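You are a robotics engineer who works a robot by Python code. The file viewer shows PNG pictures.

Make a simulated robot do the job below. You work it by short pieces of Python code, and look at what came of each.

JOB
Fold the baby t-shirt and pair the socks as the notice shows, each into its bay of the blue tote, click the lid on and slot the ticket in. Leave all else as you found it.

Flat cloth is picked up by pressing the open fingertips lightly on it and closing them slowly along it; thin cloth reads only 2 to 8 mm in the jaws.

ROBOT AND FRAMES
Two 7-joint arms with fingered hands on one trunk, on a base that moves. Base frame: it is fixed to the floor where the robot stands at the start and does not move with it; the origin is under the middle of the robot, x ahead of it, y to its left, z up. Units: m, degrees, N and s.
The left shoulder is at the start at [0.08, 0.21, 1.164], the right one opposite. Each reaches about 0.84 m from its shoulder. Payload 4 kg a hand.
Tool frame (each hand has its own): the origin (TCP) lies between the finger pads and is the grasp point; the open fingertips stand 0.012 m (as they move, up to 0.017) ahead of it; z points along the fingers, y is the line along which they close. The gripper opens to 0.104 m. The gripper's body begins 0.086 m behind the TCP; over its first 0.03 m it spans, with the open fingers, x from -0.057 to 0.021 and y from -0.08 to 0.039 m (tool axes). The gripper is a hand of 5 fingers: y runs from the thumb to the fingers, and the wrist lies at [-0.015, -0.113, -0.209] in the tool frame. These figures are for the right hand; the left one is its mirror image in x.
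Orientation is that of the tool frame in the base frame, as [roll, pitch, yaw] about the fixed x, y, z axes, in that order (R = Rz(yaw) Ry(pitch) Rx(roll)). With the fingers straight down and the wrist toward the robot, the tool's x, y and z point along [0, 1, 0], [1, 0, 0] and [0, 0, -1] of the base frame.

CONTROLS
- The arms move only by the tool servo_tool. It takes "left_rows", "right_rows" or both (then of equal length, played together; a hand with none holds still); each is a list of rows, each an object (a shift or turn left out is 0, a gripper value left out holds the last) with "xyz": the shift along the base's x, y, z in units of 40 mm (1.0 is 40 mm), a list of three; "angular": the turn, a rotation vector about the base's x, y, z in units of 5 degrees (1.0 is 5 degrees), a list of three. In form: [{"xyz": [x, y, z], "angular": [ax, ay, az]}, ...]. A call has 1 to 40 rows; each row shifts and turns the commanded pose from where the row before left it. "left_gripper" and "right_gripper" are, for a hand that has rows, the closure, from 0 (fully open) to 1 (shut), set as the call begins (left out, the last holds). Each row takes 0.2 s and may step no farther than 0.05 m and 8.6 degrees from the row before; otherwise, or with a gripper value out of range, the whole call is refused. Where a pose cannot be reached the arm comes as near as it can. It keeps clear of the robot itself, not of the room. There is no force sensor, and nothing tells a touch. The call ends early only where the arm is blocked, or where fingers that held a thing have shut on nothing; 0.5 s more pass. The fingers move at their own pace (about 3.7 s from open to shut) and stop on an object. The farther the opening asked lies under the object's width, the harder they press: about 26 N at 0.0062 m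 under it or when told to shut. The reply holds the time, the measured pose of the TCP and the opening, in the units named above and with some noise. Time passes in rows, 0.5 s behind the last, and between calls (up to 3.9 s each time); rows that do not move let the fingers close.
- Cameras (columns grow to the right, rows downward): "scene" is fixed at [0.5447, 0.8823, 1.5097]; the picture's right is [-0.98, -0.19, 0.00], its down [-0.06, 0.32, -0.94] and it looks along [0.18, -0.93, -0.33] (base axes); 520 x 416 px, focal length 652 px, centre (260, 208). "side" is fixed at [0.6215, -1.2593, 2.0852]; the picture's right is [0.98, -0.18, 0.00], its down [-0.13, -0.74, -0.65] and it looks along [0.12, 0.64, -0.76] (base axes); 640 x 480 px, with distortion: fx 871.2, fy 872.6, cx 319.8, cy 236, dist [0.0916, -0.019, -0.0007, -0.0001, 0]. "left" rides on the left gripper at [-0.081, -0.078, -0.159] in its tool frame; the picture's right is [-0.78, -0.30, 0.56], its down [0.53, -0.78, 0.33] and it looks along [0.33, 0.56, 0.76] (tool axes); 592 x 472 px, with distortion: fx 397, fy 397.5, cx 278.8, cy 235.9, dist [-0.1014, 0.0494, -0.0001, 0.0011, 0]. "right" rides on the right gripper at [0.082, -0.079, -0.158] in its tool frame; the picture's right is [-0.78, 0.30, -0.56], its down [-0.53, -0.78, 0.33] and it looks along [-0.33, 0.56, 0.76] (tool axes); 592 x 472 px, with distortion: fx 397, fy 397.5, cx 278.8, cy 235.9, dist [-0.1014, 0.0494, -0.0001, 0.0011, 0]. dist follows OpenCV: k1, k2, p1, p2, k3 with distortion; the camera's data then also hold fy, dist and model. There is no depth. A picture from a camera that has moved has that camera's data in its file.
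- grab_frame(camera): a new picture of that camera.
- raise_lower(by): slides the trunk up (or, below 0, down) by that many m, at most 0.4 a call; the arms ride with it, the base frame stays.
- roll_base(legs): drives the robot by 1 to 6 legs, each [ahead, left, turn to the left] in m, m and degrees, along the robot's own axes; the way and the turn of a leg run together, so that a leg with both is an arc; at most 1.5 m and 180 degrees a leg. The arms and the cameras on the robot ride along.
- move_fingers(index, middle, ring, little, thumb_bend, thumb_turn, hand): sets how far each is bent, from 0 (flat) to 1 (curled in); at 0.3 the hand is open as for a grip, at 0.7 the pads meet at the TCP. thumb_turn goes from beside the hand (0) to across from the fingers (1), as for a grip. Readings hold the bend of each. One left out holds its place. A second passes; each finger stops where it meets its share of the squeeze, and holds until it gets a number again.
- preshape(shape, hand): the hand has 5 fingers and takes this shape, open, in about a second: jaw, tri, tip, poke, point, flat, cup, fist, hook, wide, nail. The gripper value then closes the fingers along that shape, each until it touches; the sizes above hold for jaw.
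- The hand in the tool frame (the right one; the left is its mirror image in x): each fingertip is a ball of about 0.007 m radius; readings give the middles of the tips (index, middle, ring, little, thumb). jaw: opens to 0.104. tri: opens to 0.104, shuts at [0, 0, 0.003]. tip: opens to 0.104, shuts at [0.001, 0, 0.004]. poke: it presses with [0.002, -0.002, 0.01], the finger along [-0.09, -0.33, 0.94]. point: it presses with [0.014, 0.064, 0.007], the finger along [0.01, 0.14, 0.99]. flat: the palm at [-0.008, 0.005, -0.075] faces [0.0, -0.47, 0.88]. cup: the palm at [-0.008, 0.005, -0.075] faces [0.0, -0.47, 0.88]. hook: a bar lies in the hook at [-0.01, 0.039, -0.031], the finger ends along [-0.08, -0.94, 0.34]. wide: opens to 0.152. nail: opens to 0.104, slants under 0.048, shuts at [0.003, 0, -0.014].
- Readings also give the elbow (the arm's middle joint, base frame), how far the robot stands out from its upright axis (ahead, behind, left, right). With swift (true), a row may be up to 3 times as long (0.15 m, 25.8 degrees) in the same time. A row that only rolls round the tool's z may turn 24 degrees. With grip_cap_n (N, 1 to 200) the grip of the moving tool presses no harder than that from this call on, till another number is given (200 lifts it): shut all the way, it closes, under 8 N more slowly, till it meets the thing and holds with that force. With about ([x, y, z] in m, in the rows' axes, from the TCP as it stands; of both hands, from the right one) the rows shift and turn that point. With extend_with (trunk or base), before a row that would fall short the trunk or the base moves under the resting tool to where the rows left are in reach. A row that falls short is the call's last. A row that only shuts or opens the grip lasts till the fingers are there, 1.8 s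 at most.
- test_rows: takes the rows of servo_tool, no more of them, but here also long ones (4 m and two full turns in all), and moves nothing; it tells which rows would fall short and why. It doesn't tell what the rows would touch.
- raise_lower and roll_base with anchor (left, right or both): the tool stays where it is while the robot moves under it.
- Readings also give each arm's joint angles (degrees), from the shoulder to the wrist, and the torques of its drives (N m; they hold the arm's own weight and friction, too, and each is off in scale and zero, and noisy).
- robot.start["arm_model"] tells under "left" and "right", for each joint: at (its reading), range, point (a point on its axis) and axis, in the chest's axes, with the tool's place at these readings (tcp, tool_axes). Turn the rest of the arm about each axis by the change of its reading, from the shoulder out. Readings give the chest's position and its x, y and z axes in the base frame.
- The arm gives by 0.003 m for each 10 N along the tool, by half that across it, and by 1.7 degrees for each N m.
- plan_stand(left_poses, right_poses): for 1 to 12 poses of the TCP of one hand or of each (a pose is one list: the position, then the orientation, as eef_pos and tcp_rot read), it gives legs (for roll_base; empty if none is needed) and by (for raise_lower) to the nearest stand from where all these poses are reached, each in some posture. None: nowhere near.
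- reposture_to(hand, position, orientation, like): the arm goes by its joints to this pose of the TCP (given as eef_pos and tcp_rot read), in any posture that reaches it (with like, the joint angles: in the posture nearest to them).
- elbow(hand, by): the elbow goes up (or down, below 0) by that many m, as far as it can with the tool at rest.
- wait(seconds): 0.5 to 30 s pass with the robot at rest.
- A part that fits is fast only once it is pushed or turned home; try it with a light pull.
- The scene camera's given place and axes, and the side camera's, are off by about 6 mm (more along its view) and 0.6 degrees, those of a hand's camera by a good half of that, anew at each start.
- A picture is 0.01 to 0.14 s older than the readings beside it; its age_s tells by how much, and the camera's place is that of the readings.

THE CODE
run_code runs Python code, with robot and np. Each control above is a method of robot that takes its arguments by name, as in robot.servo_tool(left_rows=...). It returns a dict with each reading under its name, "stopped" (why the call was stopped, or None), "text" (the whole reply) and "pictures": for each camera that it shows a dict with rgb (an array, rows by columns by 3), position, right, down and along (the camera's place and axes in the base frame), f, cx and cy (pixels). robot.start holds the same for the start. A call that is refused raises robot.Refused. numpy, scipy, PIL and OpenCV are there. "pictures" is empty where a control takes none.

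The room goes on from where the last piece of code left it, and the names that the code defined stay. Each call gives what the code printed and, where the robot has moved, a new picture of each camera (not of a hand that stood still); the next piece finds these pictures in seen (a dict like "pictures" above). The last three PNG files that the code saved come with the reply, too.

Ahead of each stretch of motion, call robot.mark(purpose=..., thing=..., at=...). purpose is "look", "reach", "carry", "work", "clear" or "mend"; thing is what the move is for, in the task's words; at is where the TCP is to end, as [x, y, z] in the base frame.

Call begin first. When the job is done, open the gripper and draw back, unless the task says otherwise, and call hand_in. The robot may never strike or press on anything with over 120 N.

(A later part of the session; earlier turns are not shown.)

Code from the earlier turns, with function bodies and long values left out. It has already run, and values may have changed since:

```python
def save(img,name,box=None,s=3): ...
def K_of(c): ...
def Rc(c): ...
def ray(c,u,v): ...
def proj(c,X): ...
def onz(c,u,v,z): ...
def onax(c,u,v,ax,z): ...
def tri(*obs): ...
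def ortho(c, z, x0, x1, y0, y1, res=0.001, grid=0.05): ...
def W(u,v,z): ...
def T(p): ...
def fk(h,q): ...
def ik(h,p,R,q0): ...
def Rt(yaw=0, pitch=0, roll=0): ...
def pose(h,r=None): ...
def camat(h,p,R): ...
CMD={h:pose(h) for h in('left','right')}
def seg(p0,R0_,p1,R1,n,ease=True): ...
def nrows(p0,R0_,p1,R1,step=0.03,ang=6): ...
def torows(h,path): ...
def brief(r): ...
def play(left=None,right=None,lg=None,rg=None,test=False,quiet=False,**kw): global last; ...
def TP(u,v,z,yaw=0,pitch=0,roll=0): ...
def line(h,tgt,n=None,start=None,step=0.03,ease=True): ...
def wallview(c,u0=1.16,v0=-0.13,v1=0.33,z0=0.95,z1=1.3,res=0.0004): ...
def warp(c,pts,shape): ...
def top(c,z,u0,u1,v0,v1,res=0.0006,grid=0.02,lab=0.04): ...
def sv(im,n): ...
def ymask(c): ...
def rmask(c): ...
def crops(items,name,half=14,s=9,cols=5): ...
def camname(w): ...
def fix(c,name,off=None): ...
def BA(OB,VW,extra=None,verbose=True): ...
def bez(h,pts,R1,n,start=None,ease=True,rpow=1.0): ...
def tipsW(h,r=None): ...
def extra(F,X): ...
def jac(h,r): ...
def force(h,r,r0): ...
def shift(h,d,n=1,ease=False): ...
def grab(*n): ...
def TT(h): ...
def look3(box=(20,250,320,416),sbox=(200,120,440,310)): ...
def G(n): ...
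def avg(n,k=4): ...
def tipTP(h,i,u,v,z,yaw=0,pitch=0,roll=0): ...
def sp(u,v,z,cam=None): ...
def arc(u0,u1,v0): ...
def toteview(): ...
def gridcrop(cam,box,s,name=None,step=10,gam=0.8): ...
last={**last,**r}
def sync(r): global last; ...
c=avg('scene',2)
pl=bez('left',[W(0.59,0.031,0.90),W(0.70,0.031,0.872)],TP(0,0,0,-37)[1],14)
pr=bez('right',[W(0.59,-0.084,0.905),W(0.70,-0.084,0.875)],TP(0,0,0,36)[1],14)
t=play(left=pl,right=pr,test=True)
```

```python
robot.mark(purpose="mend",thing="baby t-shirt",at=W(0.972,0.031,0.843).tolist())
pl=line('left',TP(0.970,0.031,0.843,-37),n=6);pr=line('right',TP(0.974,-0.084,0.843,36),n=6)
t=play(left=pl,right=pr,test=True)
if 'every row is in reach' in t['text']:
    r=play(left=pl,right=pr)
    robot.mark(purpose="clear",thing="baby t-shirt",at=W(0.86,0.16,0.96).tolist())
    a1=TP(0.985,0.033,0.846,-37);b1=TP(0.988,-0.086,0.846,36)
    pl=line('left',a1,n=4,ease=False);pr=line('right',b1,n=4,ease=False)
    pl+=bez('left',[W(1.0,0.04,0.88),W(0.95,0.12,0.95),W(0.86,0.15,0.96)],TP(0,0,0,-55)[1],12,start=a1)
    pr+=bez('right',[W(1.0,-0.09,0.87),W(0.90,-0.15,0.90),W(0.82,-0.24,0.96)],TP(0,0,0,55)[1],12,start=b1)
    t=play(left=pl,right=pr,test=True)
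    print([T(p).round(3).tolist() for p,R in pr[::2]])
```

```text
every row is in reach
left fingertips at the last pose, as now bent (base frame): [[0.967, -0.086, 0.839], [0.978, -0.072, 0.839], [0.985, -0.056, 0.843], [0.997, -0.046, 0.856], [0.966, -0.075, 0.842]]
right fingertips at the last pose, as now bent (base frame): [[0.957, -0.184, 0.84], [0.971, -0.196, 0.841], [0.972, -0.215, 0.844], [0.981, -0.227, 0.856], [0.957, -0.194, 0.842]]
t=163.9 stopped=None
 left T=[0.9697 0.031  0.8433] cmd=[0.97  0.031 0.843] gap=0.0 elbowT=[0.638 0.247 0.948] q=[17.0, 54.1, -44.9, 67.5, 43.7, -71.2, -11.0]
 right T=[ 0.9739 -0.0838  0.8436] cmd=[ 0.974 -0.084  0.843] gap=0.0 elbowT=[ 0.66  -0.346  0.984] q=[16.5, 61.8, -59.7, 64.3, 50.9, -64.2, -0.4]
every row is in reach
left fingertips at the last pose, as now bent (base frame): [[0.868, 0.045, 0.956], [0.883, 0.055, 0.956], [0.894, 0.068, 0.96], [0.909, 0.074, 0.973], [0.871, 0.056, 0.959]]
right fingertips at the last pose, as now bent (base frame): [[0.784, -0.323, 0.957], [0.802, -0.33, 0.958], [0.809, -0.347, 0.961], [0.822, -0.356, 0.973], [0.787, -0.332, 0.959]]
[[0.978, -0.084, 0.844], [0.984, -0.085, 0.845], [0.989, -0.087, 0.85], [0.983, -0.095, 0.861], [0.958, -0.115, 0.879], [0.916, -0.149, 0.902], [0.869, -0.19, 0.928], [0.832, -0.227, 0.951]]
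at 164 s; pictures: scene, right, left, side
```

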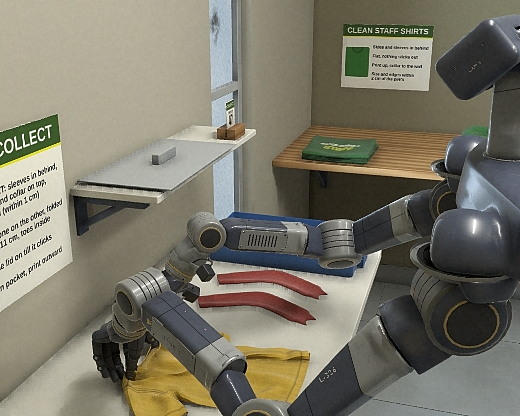

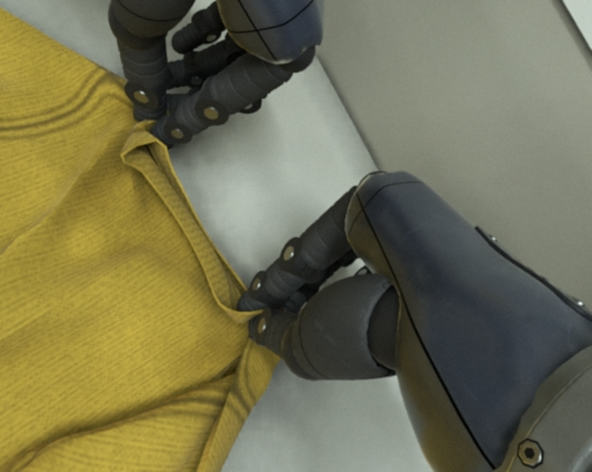

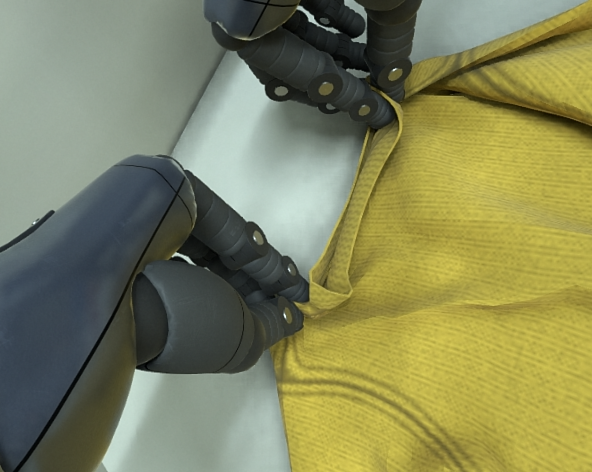

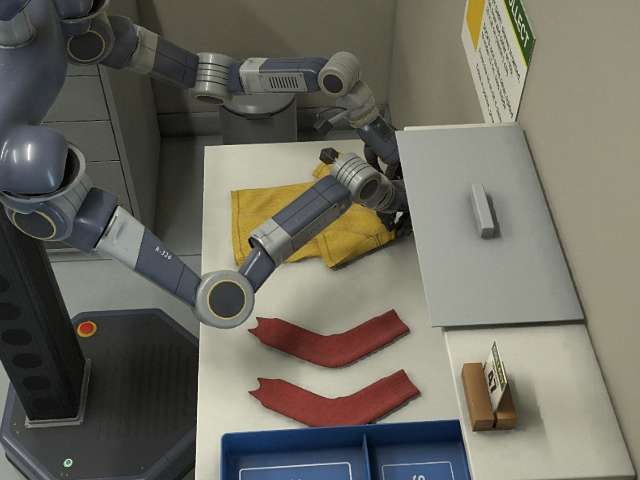

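```python
a1=TP(0.975,0.032,0.850,-37);b1=TP(0.970,-0.084,0.850,34,4)
pl=line('left',a1,n=4,ease=False);pr=line('right',b1,n=4,ease=False)
pl+=bez('left',[W(0.98,0.04,0.90),W(0.94,0.12,0.95),W(0.86,0.15,0.96)],TP(0,0,0,-55)[1],12,start=a1)
pr+=bez('right',[W(0.965,-0.085,0.89),W(0.86,-0.14,0.90),W(0.80,-0.24,0.96)],TP(0,0,0,55)[1],12,start=b1)
t=play(left=pl,right=pr,test=True)
if 'every row is in reach' in t['text']:
    r=play(left=pl,right=pr,lg=0.72,rg=0.72)
    def tabletop(z=0.826):
        a,b,d=avg('left',2),avg('right',2),avg('side',3)
        sv(top(d,z,0.60,1.06,-0.30,0.2,res=0.0005),'c.png');sv(top(a,z,0.60,1.06,-0.30,0.2,res=0.0005),'a.png');sv(top(b,z,0.60,1.06,-0.30,0.2,res=0.0005),'b.png')
        return a,b,d
    a,b,d=tabletop()
```

```text
every row is in reach
left fingertips at the last pose, as now bent (base frame): [[0.868, 0.045, 0.956], [0.883, 0.055, 0.956], [0.894, 0.068, 0.96], [0.909, 0.074, 0.973], [0.871, 0.056, 0.959]]
right fingertips at the last pose, as now bent (base frame): [[0.764, -0.32, 0.957], [0.782, -0.328, 0.958], [0.789, -0.345, 0.961], [0.802, -0.353, 0.973], [0.768, -0.33, 0.959]]
t=168.4 stopped=None
 left T=[0.8598 0.1491 0.9609] cmd=[0.86 0.15 0.96] gap=0.0305 elbowT=[0.603 0.323 0.959] q=[37.9, 57.4, -37.0, 89.8, 65.4, -100.5, -28.2]
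 right T=[ 0.7996 -0.2399  0.9605] cmd=[ 0.8  -0.24  0.96] gap=0.0297 elbowT=[ 0.555 -0.469  0.974] q=[53.3, 60.0, -52.3, 103.4, 77.2, -94.6, -19.5]
at 168 s; pictures: scene, right, left, side, c.png, a.png, b.png
```

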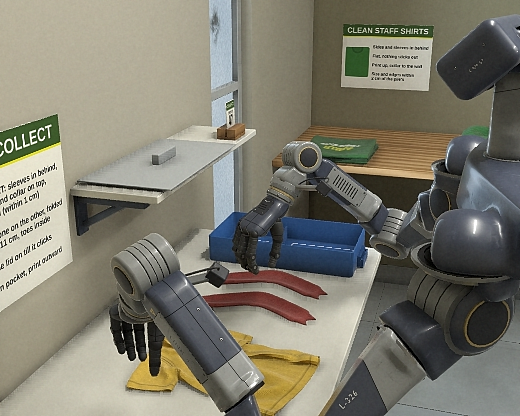

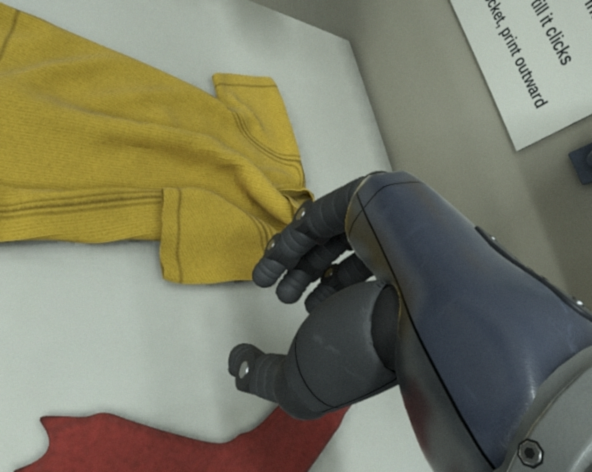

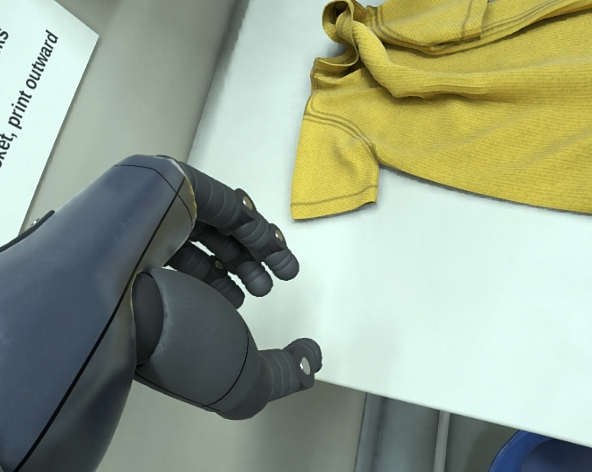

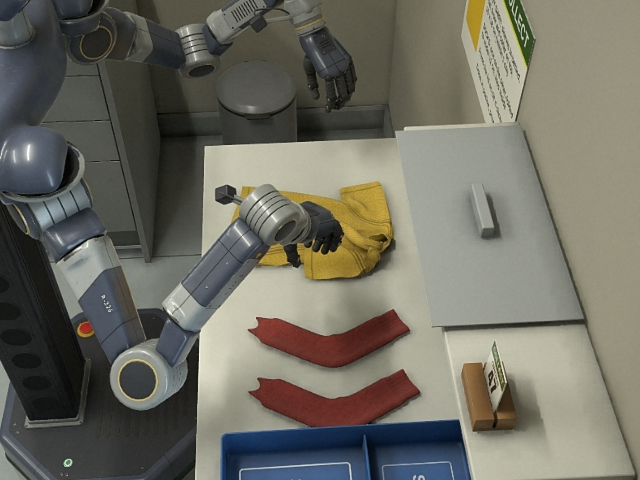

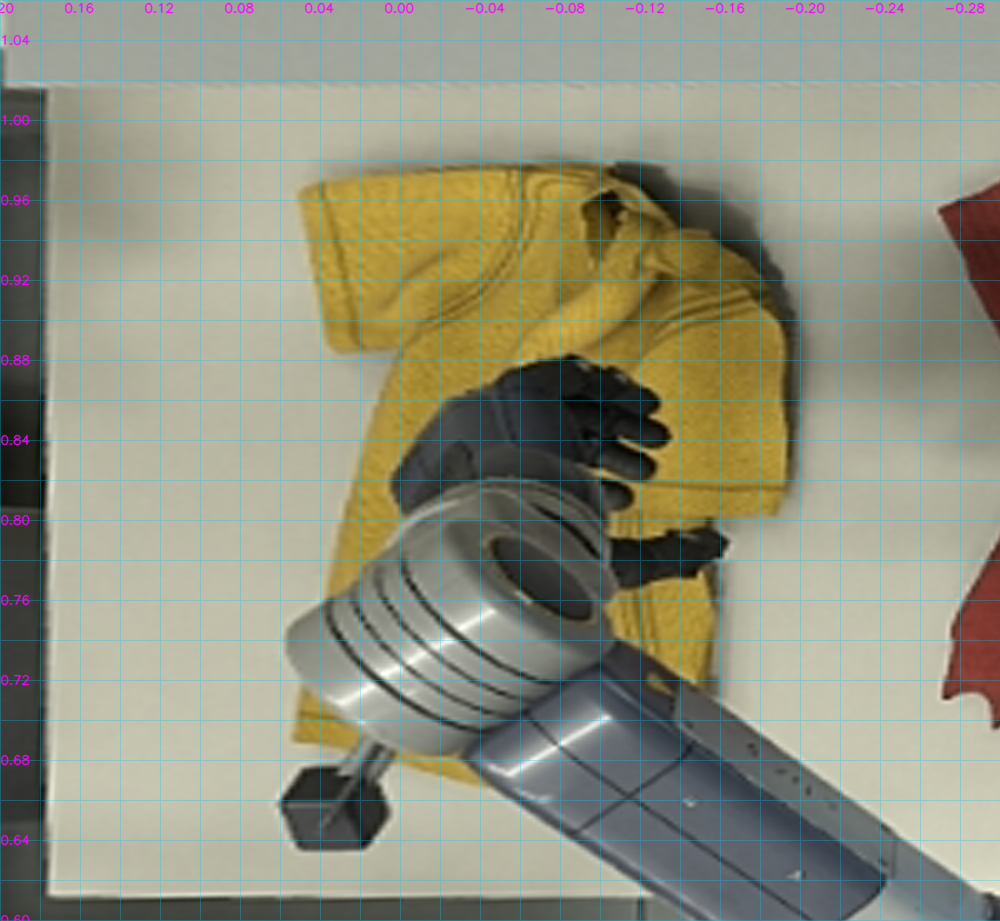

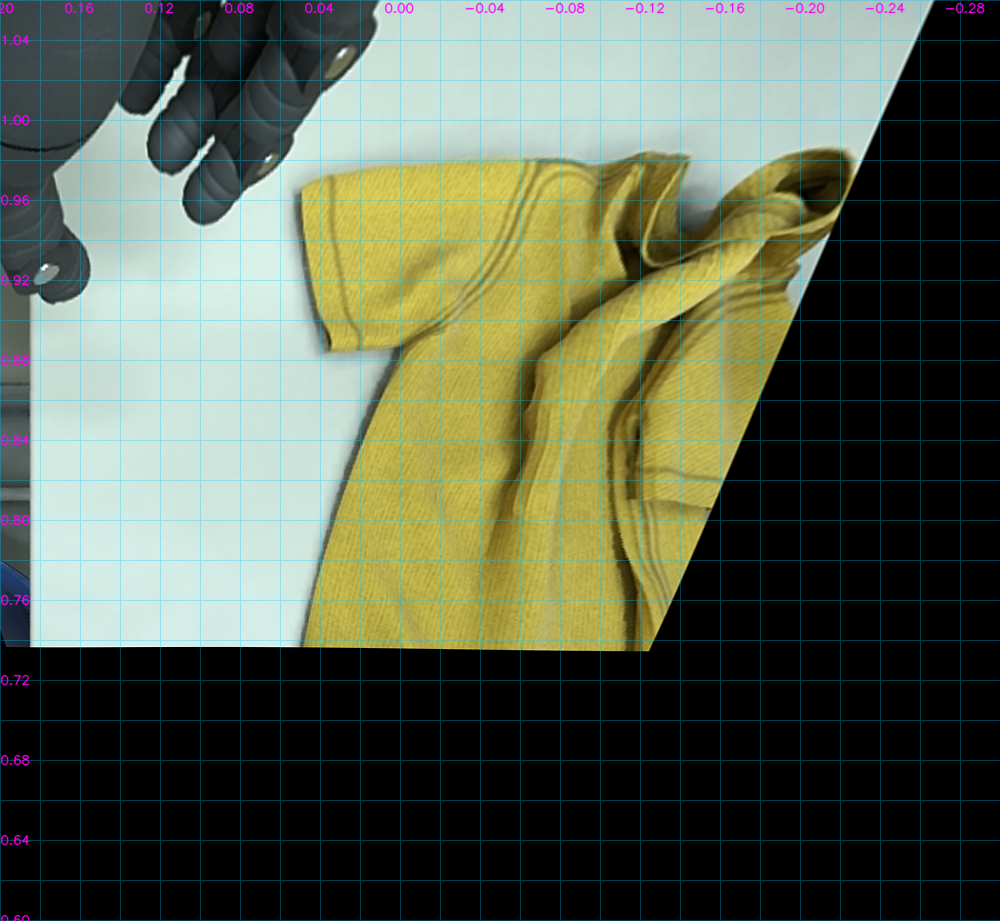

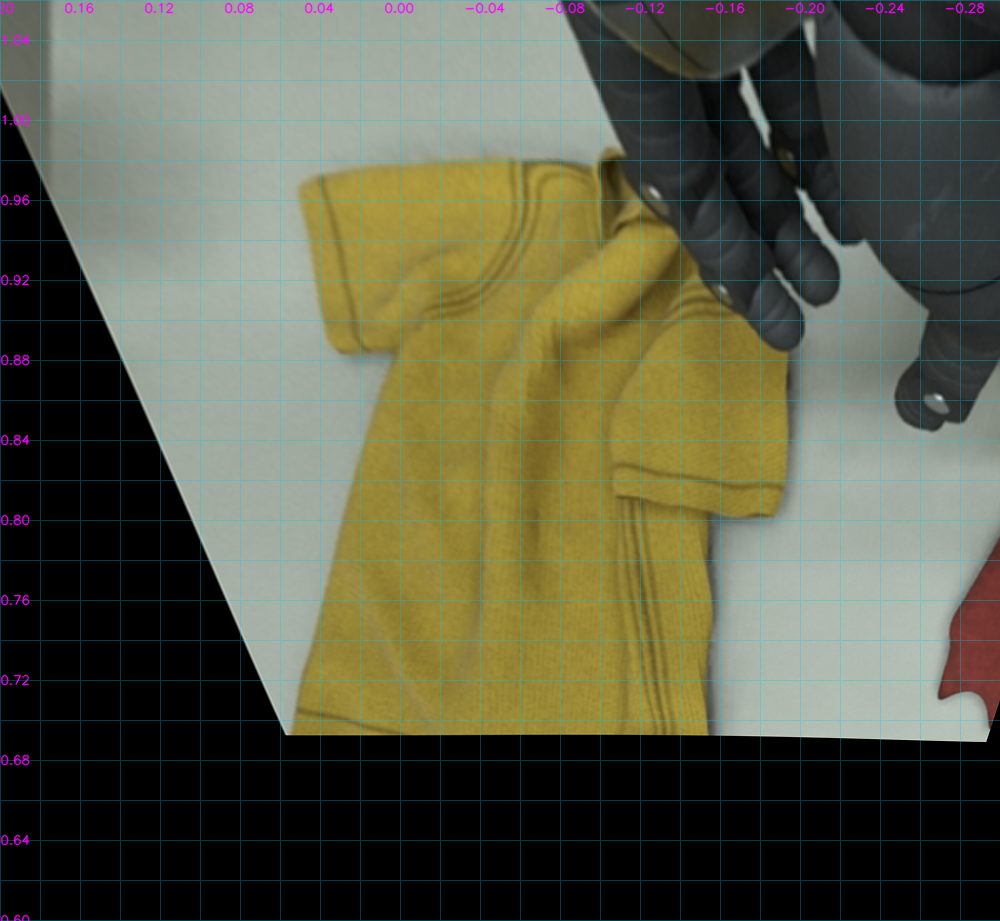

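```python
gl=TP(0.950,0.026,0.830,-78);gr=TP(0.824,-0.174,0.830,5)
robot.mark(purpose="mend",thing="baby t-shirt",at=gl[0].tolist())
pl=bez('left',[W(0.94,0.04,0.93),gl[0]+[0,0,0.04],gl[0]],gl[1],14,rpow=1.5);pr=bez('right',[W(0.82,-0.178,0.93),gr[0]+[0,0,0.04],gr[0]],gr[1],14,rpow=1.5)
t=play(left=pl,right=pr,test=True)
if 'every row is in reach' in t['text']:
    r=play(left=pl,right=pr,lg=0.7,rg=0.7)
    a,b=G('left'),G('right');sv(np.hstack([a['rgb'],b['rgb']]),'c.png')
    if r['stopped'] is None:
        pl=shift('left',(0.001,-0.006,0),2);pr=shift('right',(0.006,0,0),2)
        r=play(left=pl+[pl[-1]]*4,right=pr+[pr[-1]]*4,lg=1,rg=1)
```

```text
every row is in reach
left fingertips at the last pose, as now bent (base frame): [[0.943, -0.102, 0.827], [0.96, -0.1, 0.827], [0.977, -0.099, 0.831], [0.991, -0.099, 0.843], [0.944, -0.057, 0.828]]
right fingertips at the last pose, as now bent (base frame): [[0.822, -0.258, 0.827], [0.82, -0.275, 0.827], [0.821, -0.292, 0.831], [0.823, -0.307, 0.843], [0.777, -0.263, 0.828]]
t=171.5 stopped=None
 left T=[0.9494 0.0251 0.8333] cmd=[0.95  0.026 0.83 ] gap=0.0319 elbowT=[0.662 0.238 0.976] q=[13.9, 60.8, -42.1, 49.4, 68.4, -81.0, -60.1]
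 right T=[ 0.8234 -0.1742  0.8327] cmd=[ 0.824 -0.174  0.83 ] gap=0.0313 elbowT=[ 0.538 -0.404  0.903] q=[44.9, 40.5, -74.8, 110.0, 19.7, -85.6, 37.5]
t=173.3 stopped=None
 left T=[0.9513 0.0188 0.8341] cmd=[0.951 0.02  0.83 ] gap=0.0 elbowT=[0.664 0.235 0.978] q=[12.9, 61.3, -41.9, 48.4, 68.6, -80.6, -60.5]
 right T=[ 0.8302 -0.1743  0.8333] cmd=[ 0.83  -0.174  0.83 ] gap=0.0 elbowT=[ 0.543 -0.404  0.906] q=[43.9, 41.3, -73.9, 108.6, 20.3, -85.1, 37.3]
at 173 s; pictures: scene, right, left, side, c.png
```

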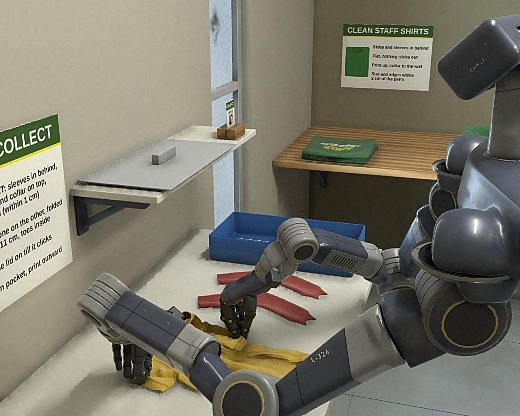

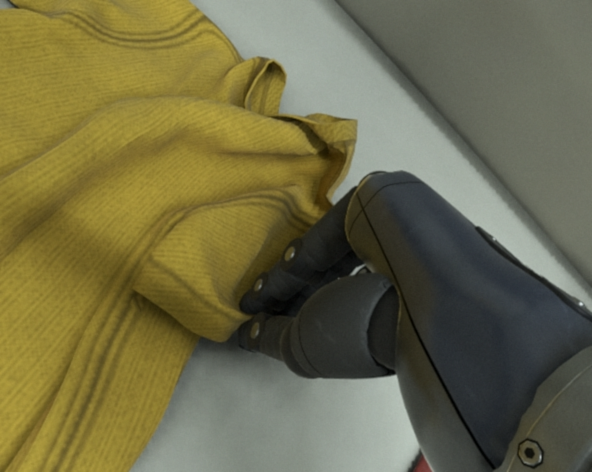

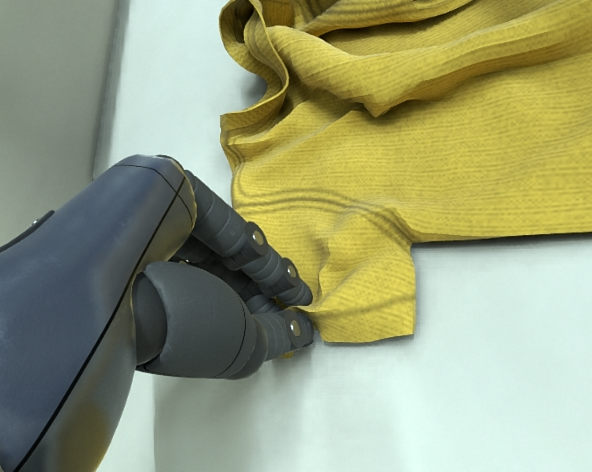

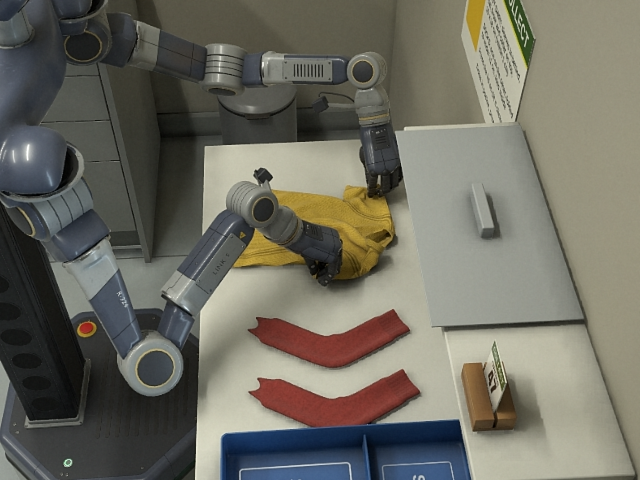

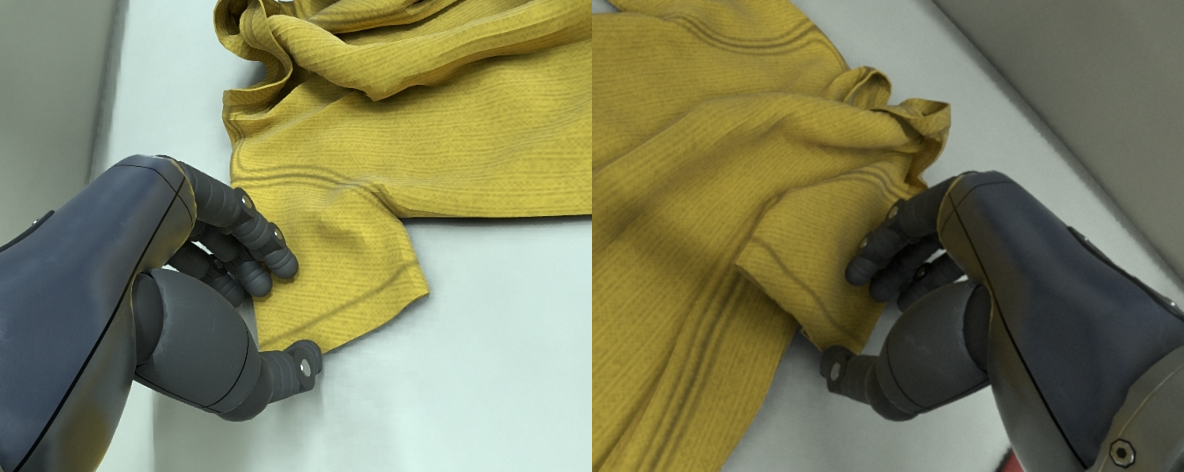

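```python
gl=TP(0.93,0.145,0.875,-55,5);gr=TP(0.93,-0.215,0.875,48,10)
robot.mark(purpose="mend",thing="baby t-shirt",at=gl[0].tolist())
pl=bez('left',[W(0.95,0.03,0.875),gl[0]],gl[1],16);pr=bez('right',[W(0.84,-0.19,0.88),gr[0]],gr[1],16)
t=play(left=pl,right=pr,test=True)
if 'every row is in reach' in t['text']:
    r=play(left=pl,right=pr)
    a,b,d=tabletop(0.83)
```

```text
every row is in reach
left fingertips at the last pose, as now bent (base frame): [[0.936, 0.034, 0.871], [0.952, 0.045, 0.872], [0.965, 0.055, 0.876], [0.977, 0.061, 0.889], [0.937, 0.047, 0.871]]
right fingertips at the last pose, as now bent (base frame): [[0.9, -0.307, 0.872], [0.91, -0.32, 0.872], [0.919, -0.337, 0.876], [0.929, -0.348, 0.888], [0.896, -0.319, 0.87]]
t=177.2 stopped=None
 left T=[0.9302 0.1443 0.8765] cmd=[0.93  0.145 0.875] gap=0.0 elbowT=[0.6   0.302 0.94 ] q=[34.0, 52.4, -38.6, 72.4, 62.9, -83.9, -43.4]
 right T=[ 0.9305 -0.2149  0.876 ] cmd=[ 0.93  -0.215  0.875] gap=0.0 elbowT=[ 0.576 -0.443  0.963] q=[45.3, 56.9, -61.5, 79.5, 73.2, -65.3, -30.6]
at 178 s; pictures: scene, right, left, side, c.png, a.png, b.png
```

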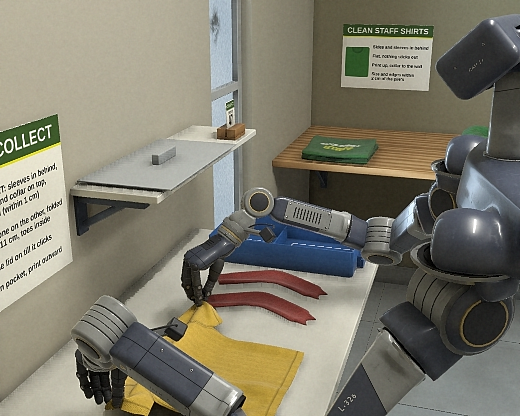

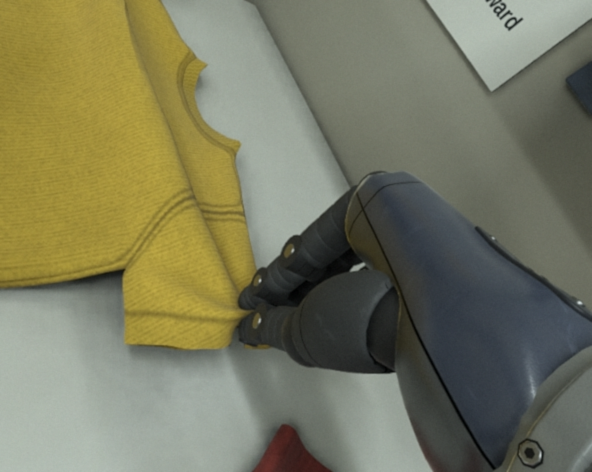

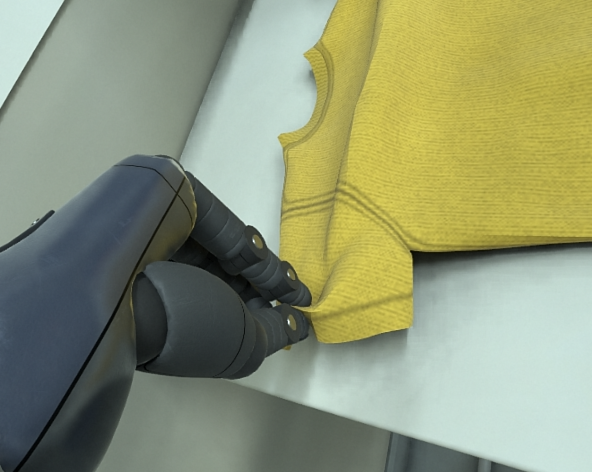

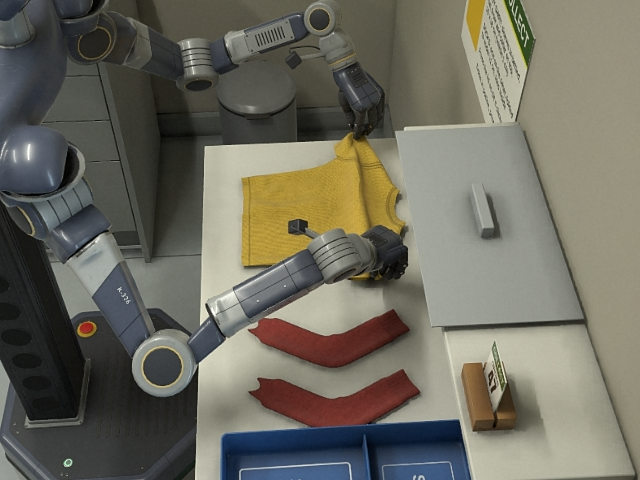

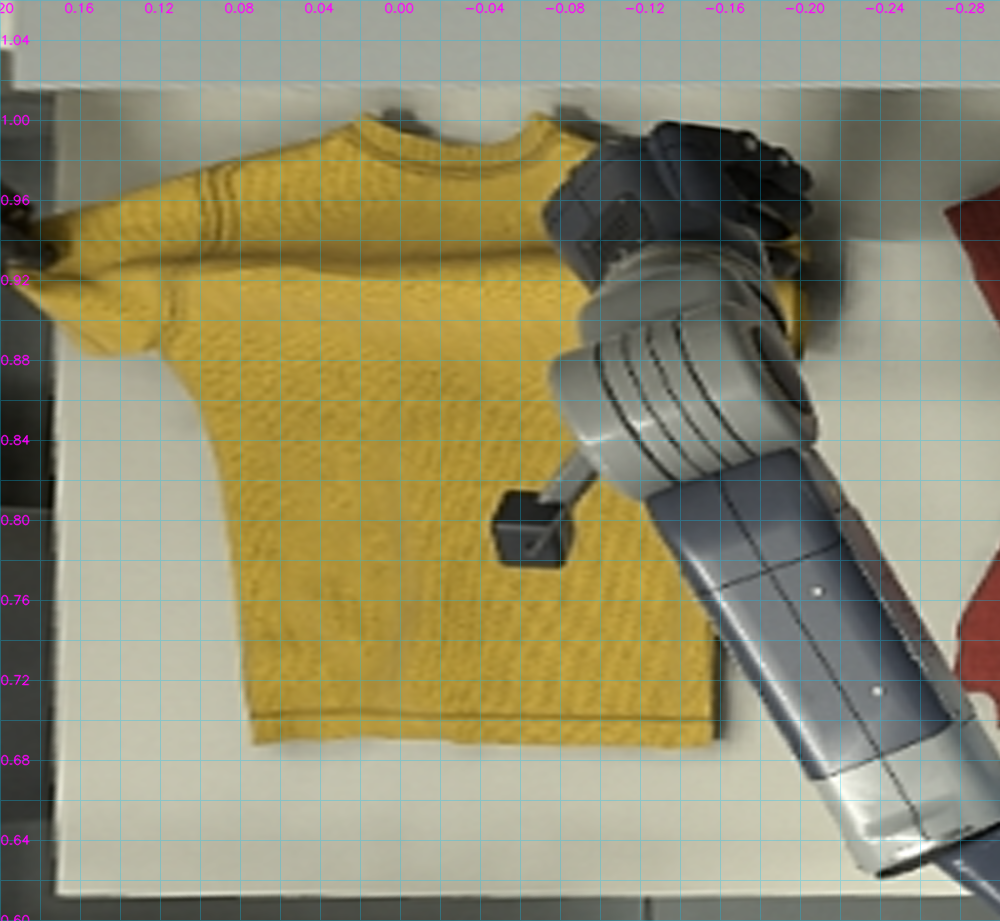

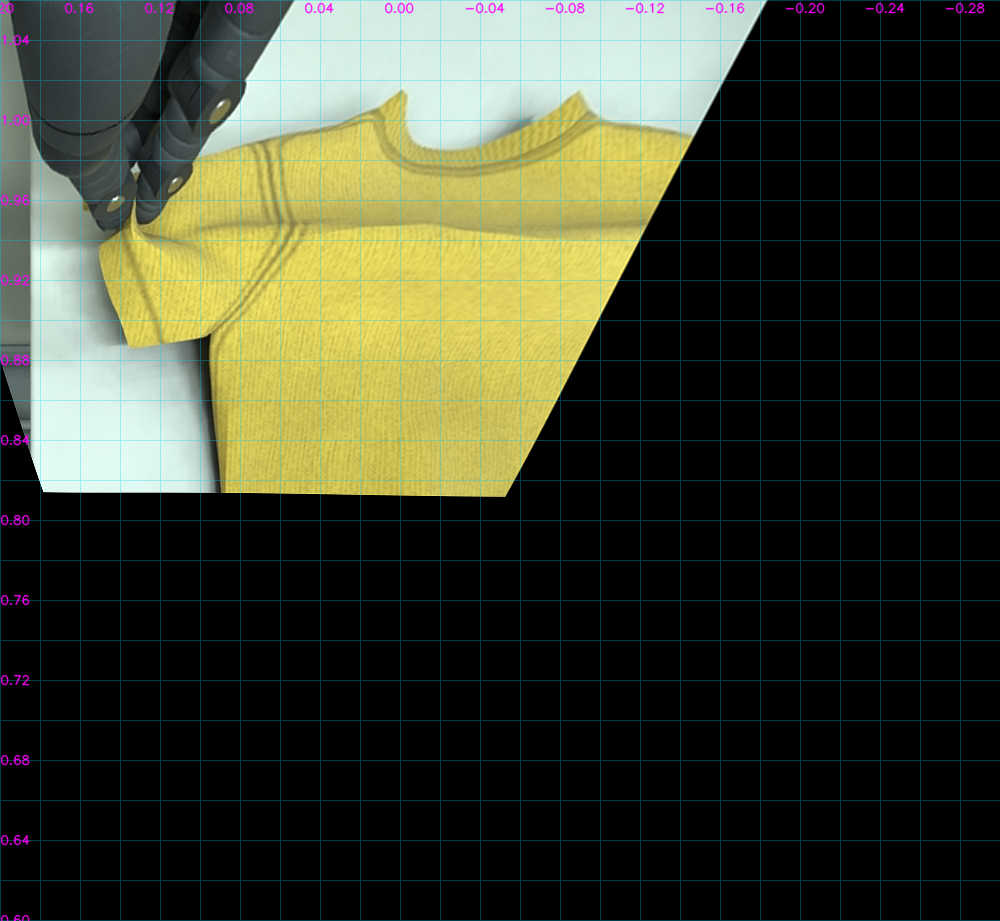

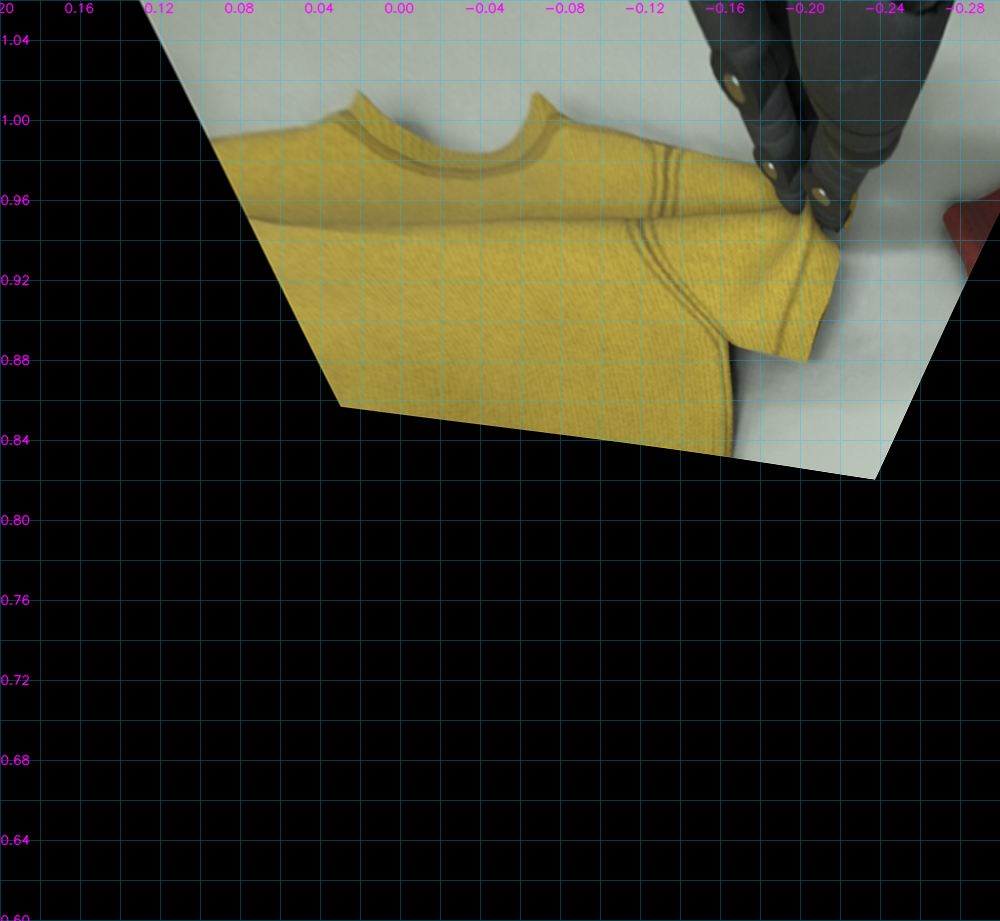

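```python
print({h:(T(CMD[h][0]).round(4)) for h in CMD})
a,b,c=tabletop(0.825)
```

```text
{'left': array([0.93 , 0.145, 0.875]), 'right': array([ 0.93 , -0.215,  0.875])}
code9:16: RuntimeWarning: overflow encountered in cast
  return np.ascontiguousarray(cv2.remap(c['rgb'],u.reshape(shape).astype('f4'),v.reshape(shape).astype('f4'),cv2.INTER_CUBIC))
at 183 s; pictures: c.png, a.png, b.png
```

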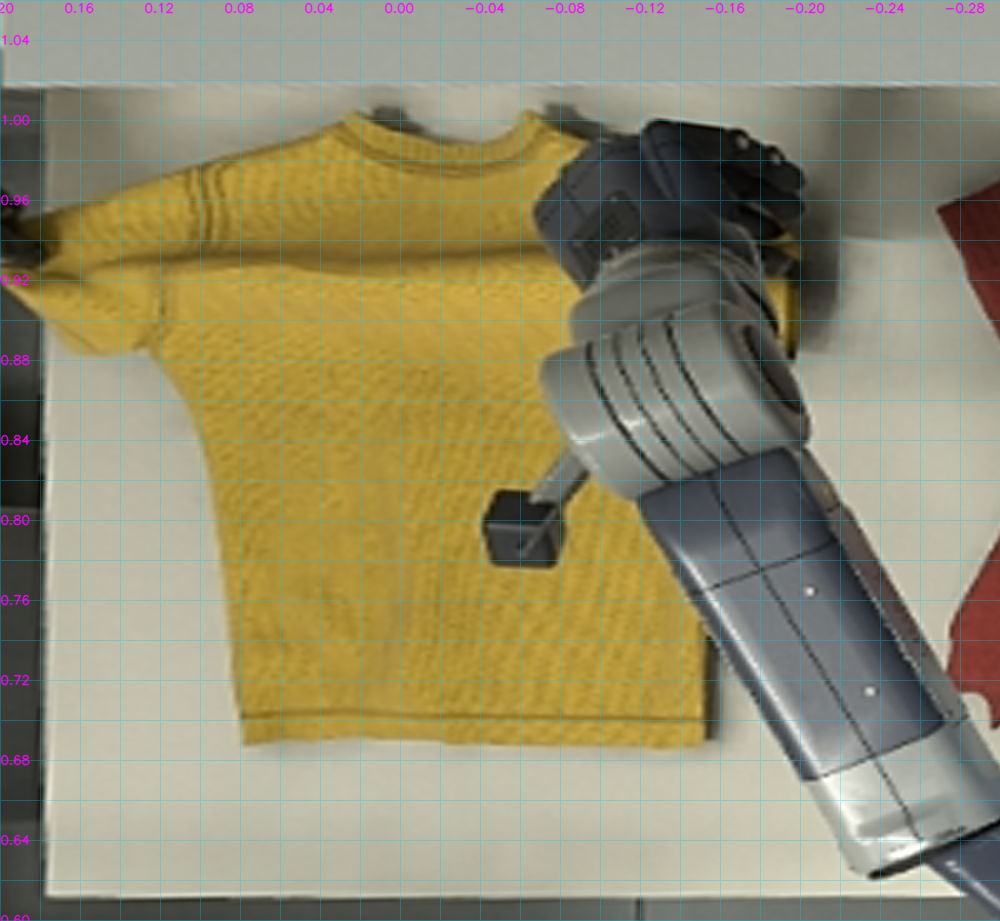

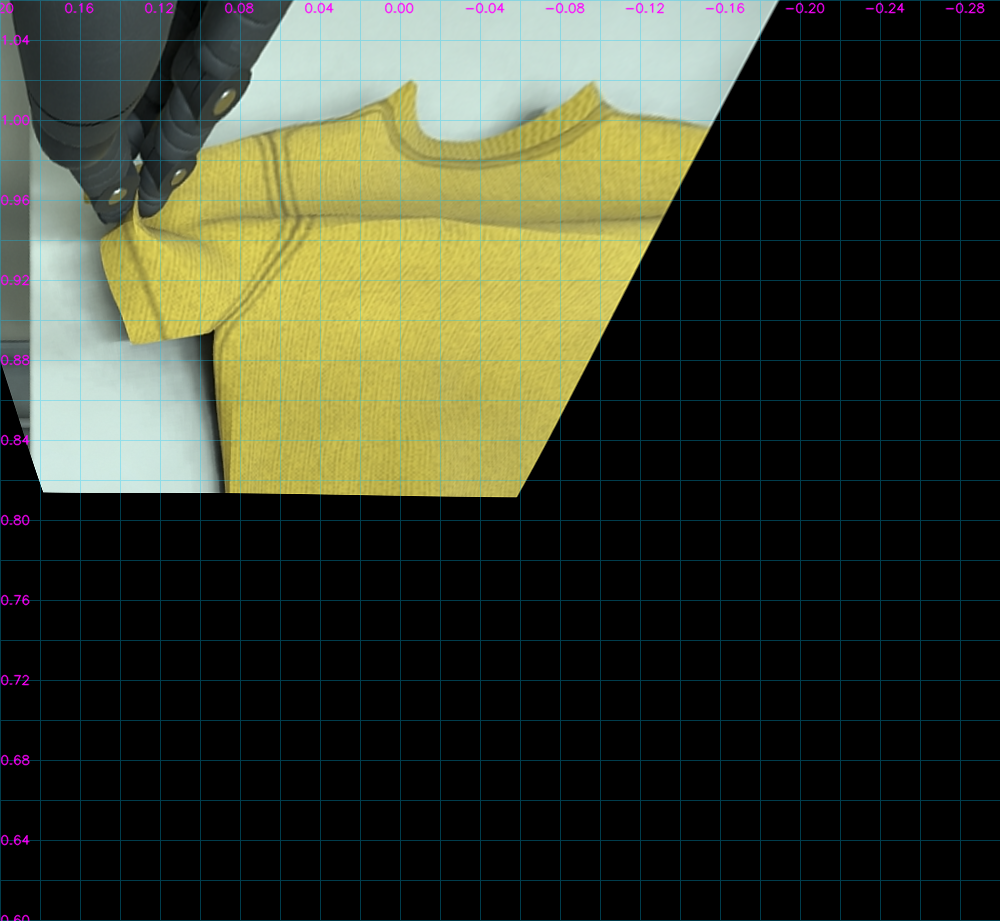

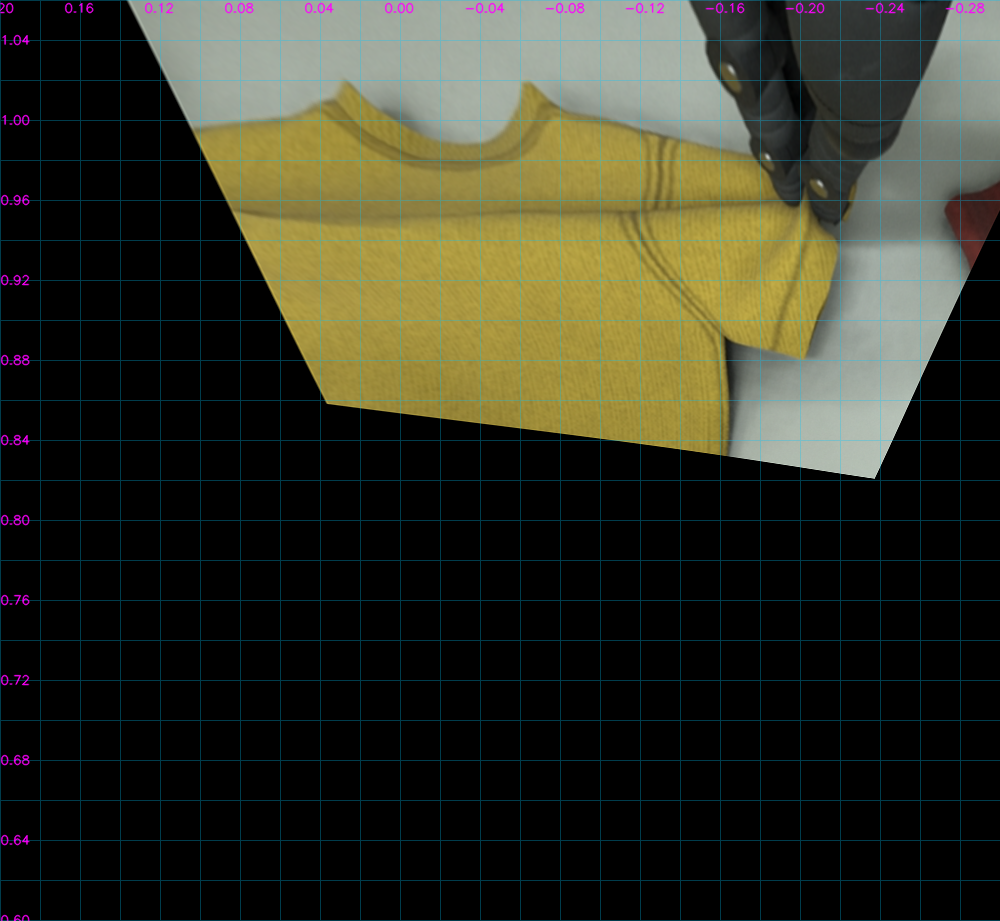

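```python
c=avg('scene',5);d=avg('side',5)
save(c['rgb'],'a.png',(0,230,340,416),4);save(d['rgb'],'b.png',(200,120,440,310),4.5)
save(np.hstack([a['rgb'],b['rgb']]),'c.png',None,1.3)
```

```text
at 188 s; pictures: a.png, b.png, c.png
```

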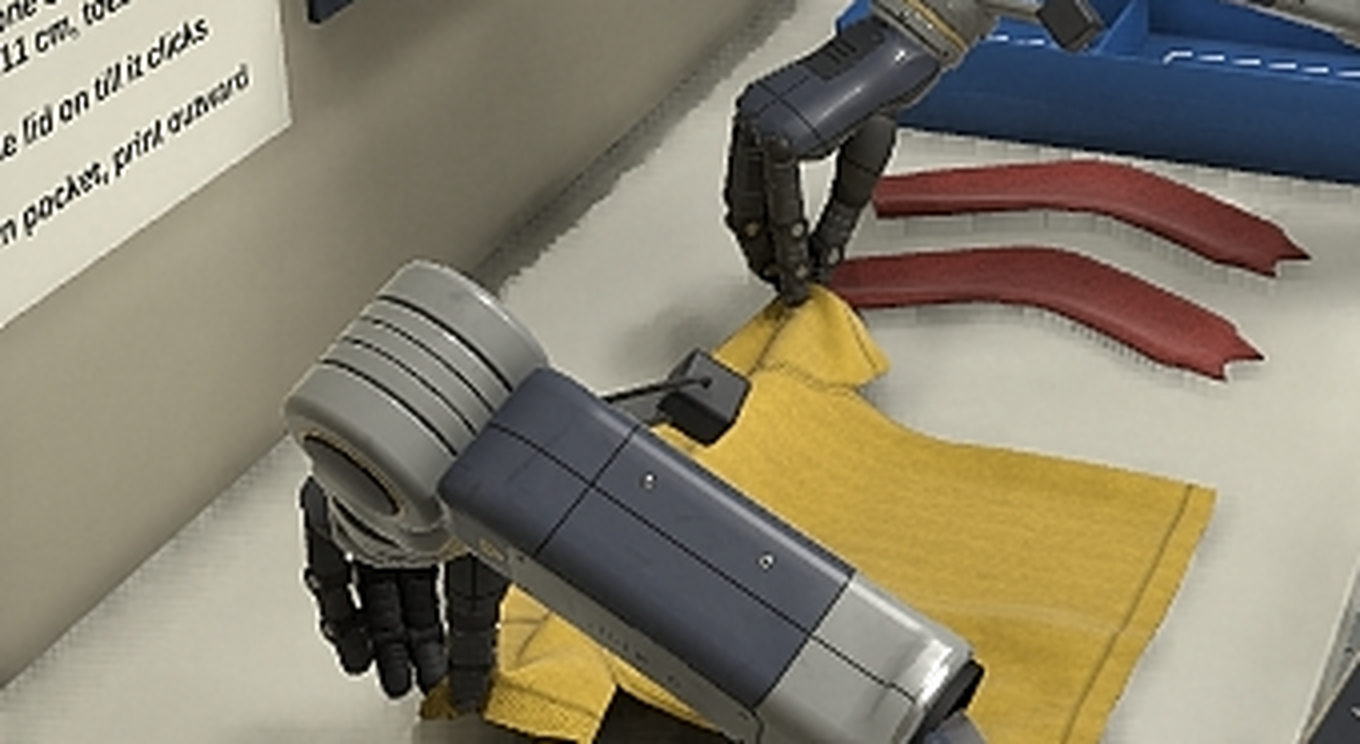

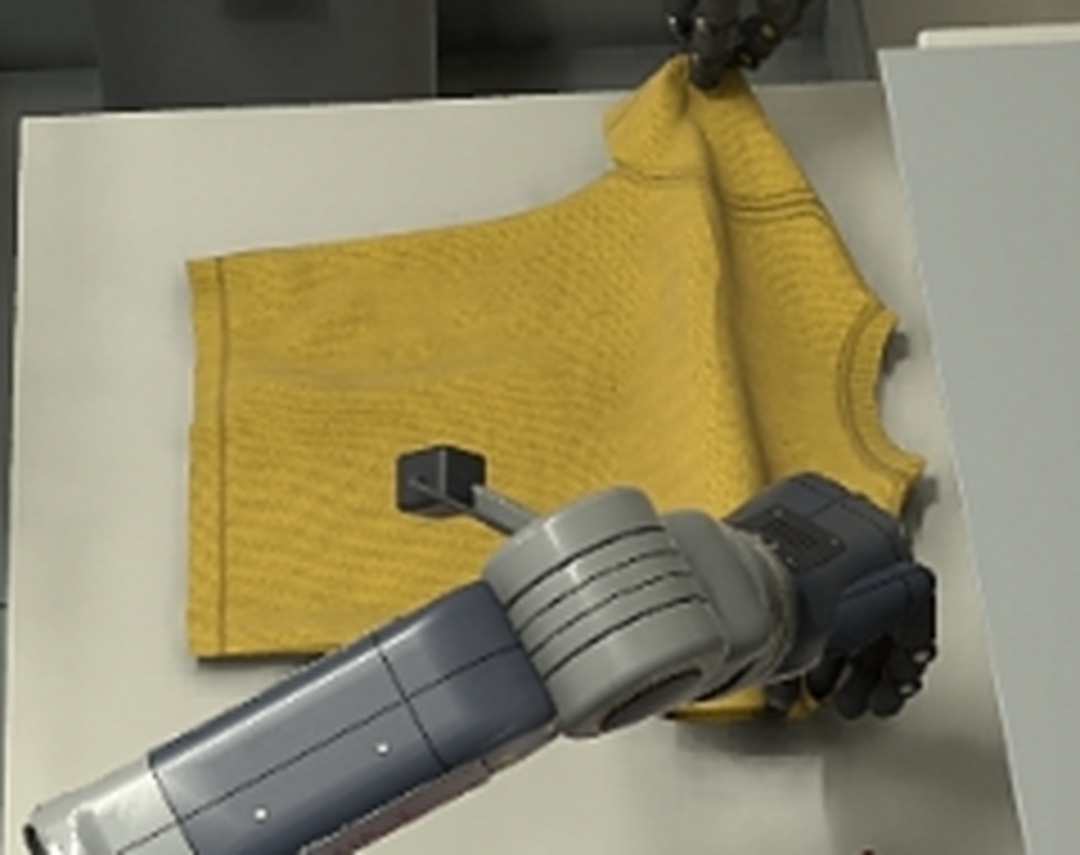

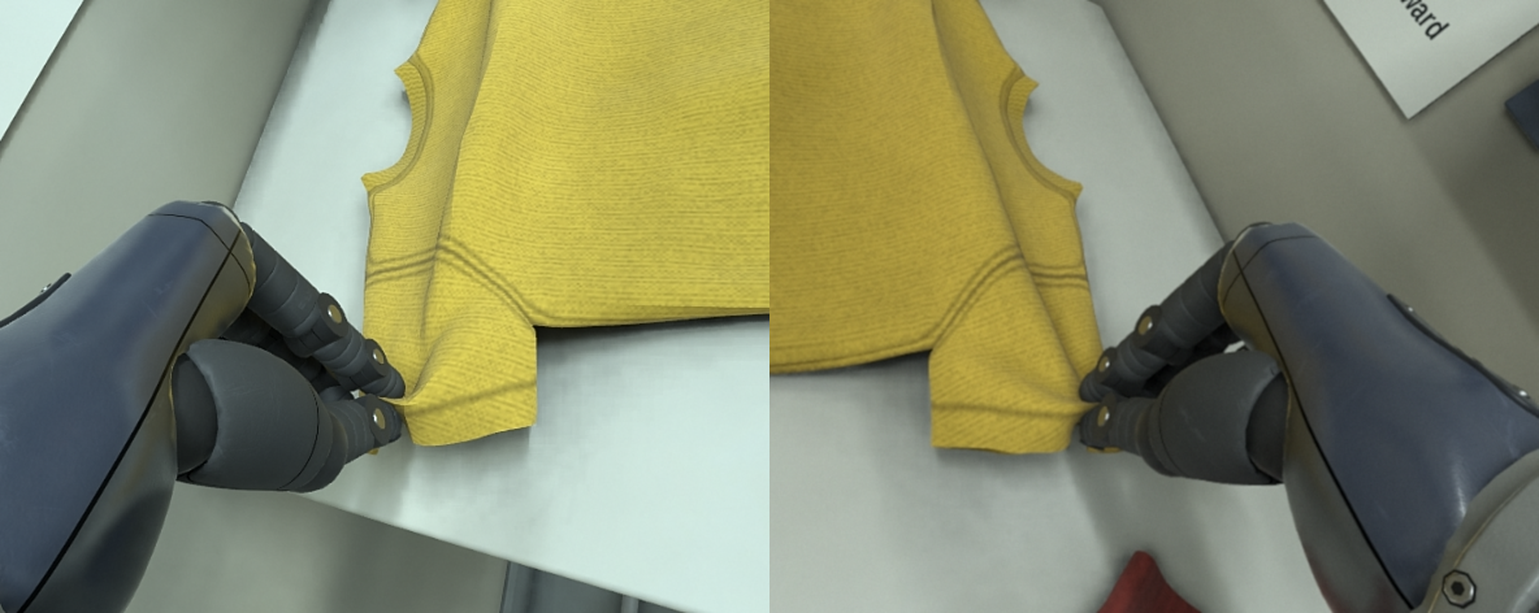

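```python
import linecache
ks=[k for k in linecache.cache if str(k).startswith('code')]
gl=TP(0.72,0.150,1.095,-50,28);gr=TP(0.72,-0.220,1.095,48,28)
pl=bez('left',[W(0.915,0.148,0.98),W(0.83,0.15,1.08),gl[0]],gl[1],18);pr=bez('right',[W(0.915,-0.218,0.98),W(0.83,-0.22,1.08),gr[0]],gr[1],18)
def wrist(h,p,R): return T(p+R@np.array([0.015 if h=='left' else -0.015,-0.113,-0.209]))
print([wrist('right',*x).round(3).tolist() for x in pr[::3]])
t=play(left=pl,right=pr,test=True)
if 'every row is in reach' in t['text']:
    robot.mark(purpose="mend",thing="baby t-shirt",at=gl[0].tolist())
    r=play(left=pl,right=pr)
    c=avg('scene',4);d=avg('side',4)
    save(c['rgb'],'a.png',(100,150,420,416),3.5);save(d['rgb'],'b.png',(170,30,440,280),4)
    save(np.hstack([G('left')['rgb'],G('right')['rgb']]),'c.png',None,1.2)
```

```text
[[0.84, -0.336, 1.07], [0.822, -0.343, 1.106], [0.788, -0.352, 1.151], [0.736, -0.362, 1.192], [0.676, -0.369, 1.218], [0.624, -0.375, 1.226]]
every row is in reach
left fingertips at the last pose, as now bent (base frame): [[0.73, 0.061, 1.093], [0.745, 0.073, 1.093], [0.755, 0.085, 1.096], [0.765, 0.096, 1.108], [0.731, 0.073, 1.09]]
right fingertips at the last pose, as now bent (base frame): [[0.693, -0.287, 1.094], [0.702, -0.302, 1.093], [0.71, -0.319, 1.096], [0.717, -0.333, 1.107], [0.688, -0.299, 1.089]]
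t=196.4 stopped=None
 left T=[0.7195 0.1489 1.0961] cmd=[0.72  0.15  1.095] gap=0.0 elbowT=[0.539 0.356 0.937] q=[56.1, 52.6, -18.5, 122.8, 92.9, -100.6, -7.6]
 right T=[ 0.7206 -0.2203  1.0955] cmd=[ 0.72  -0.22   1.095] gap=0.0 elbowT=[ 0.489 -0.5    0.975] q=[70.7, 60.9, -38.0, 126.1, 97.0, -82.5, -3.5]
at 198 s; pictures: scene, right, left, side, a.png, b.png, c.png
```

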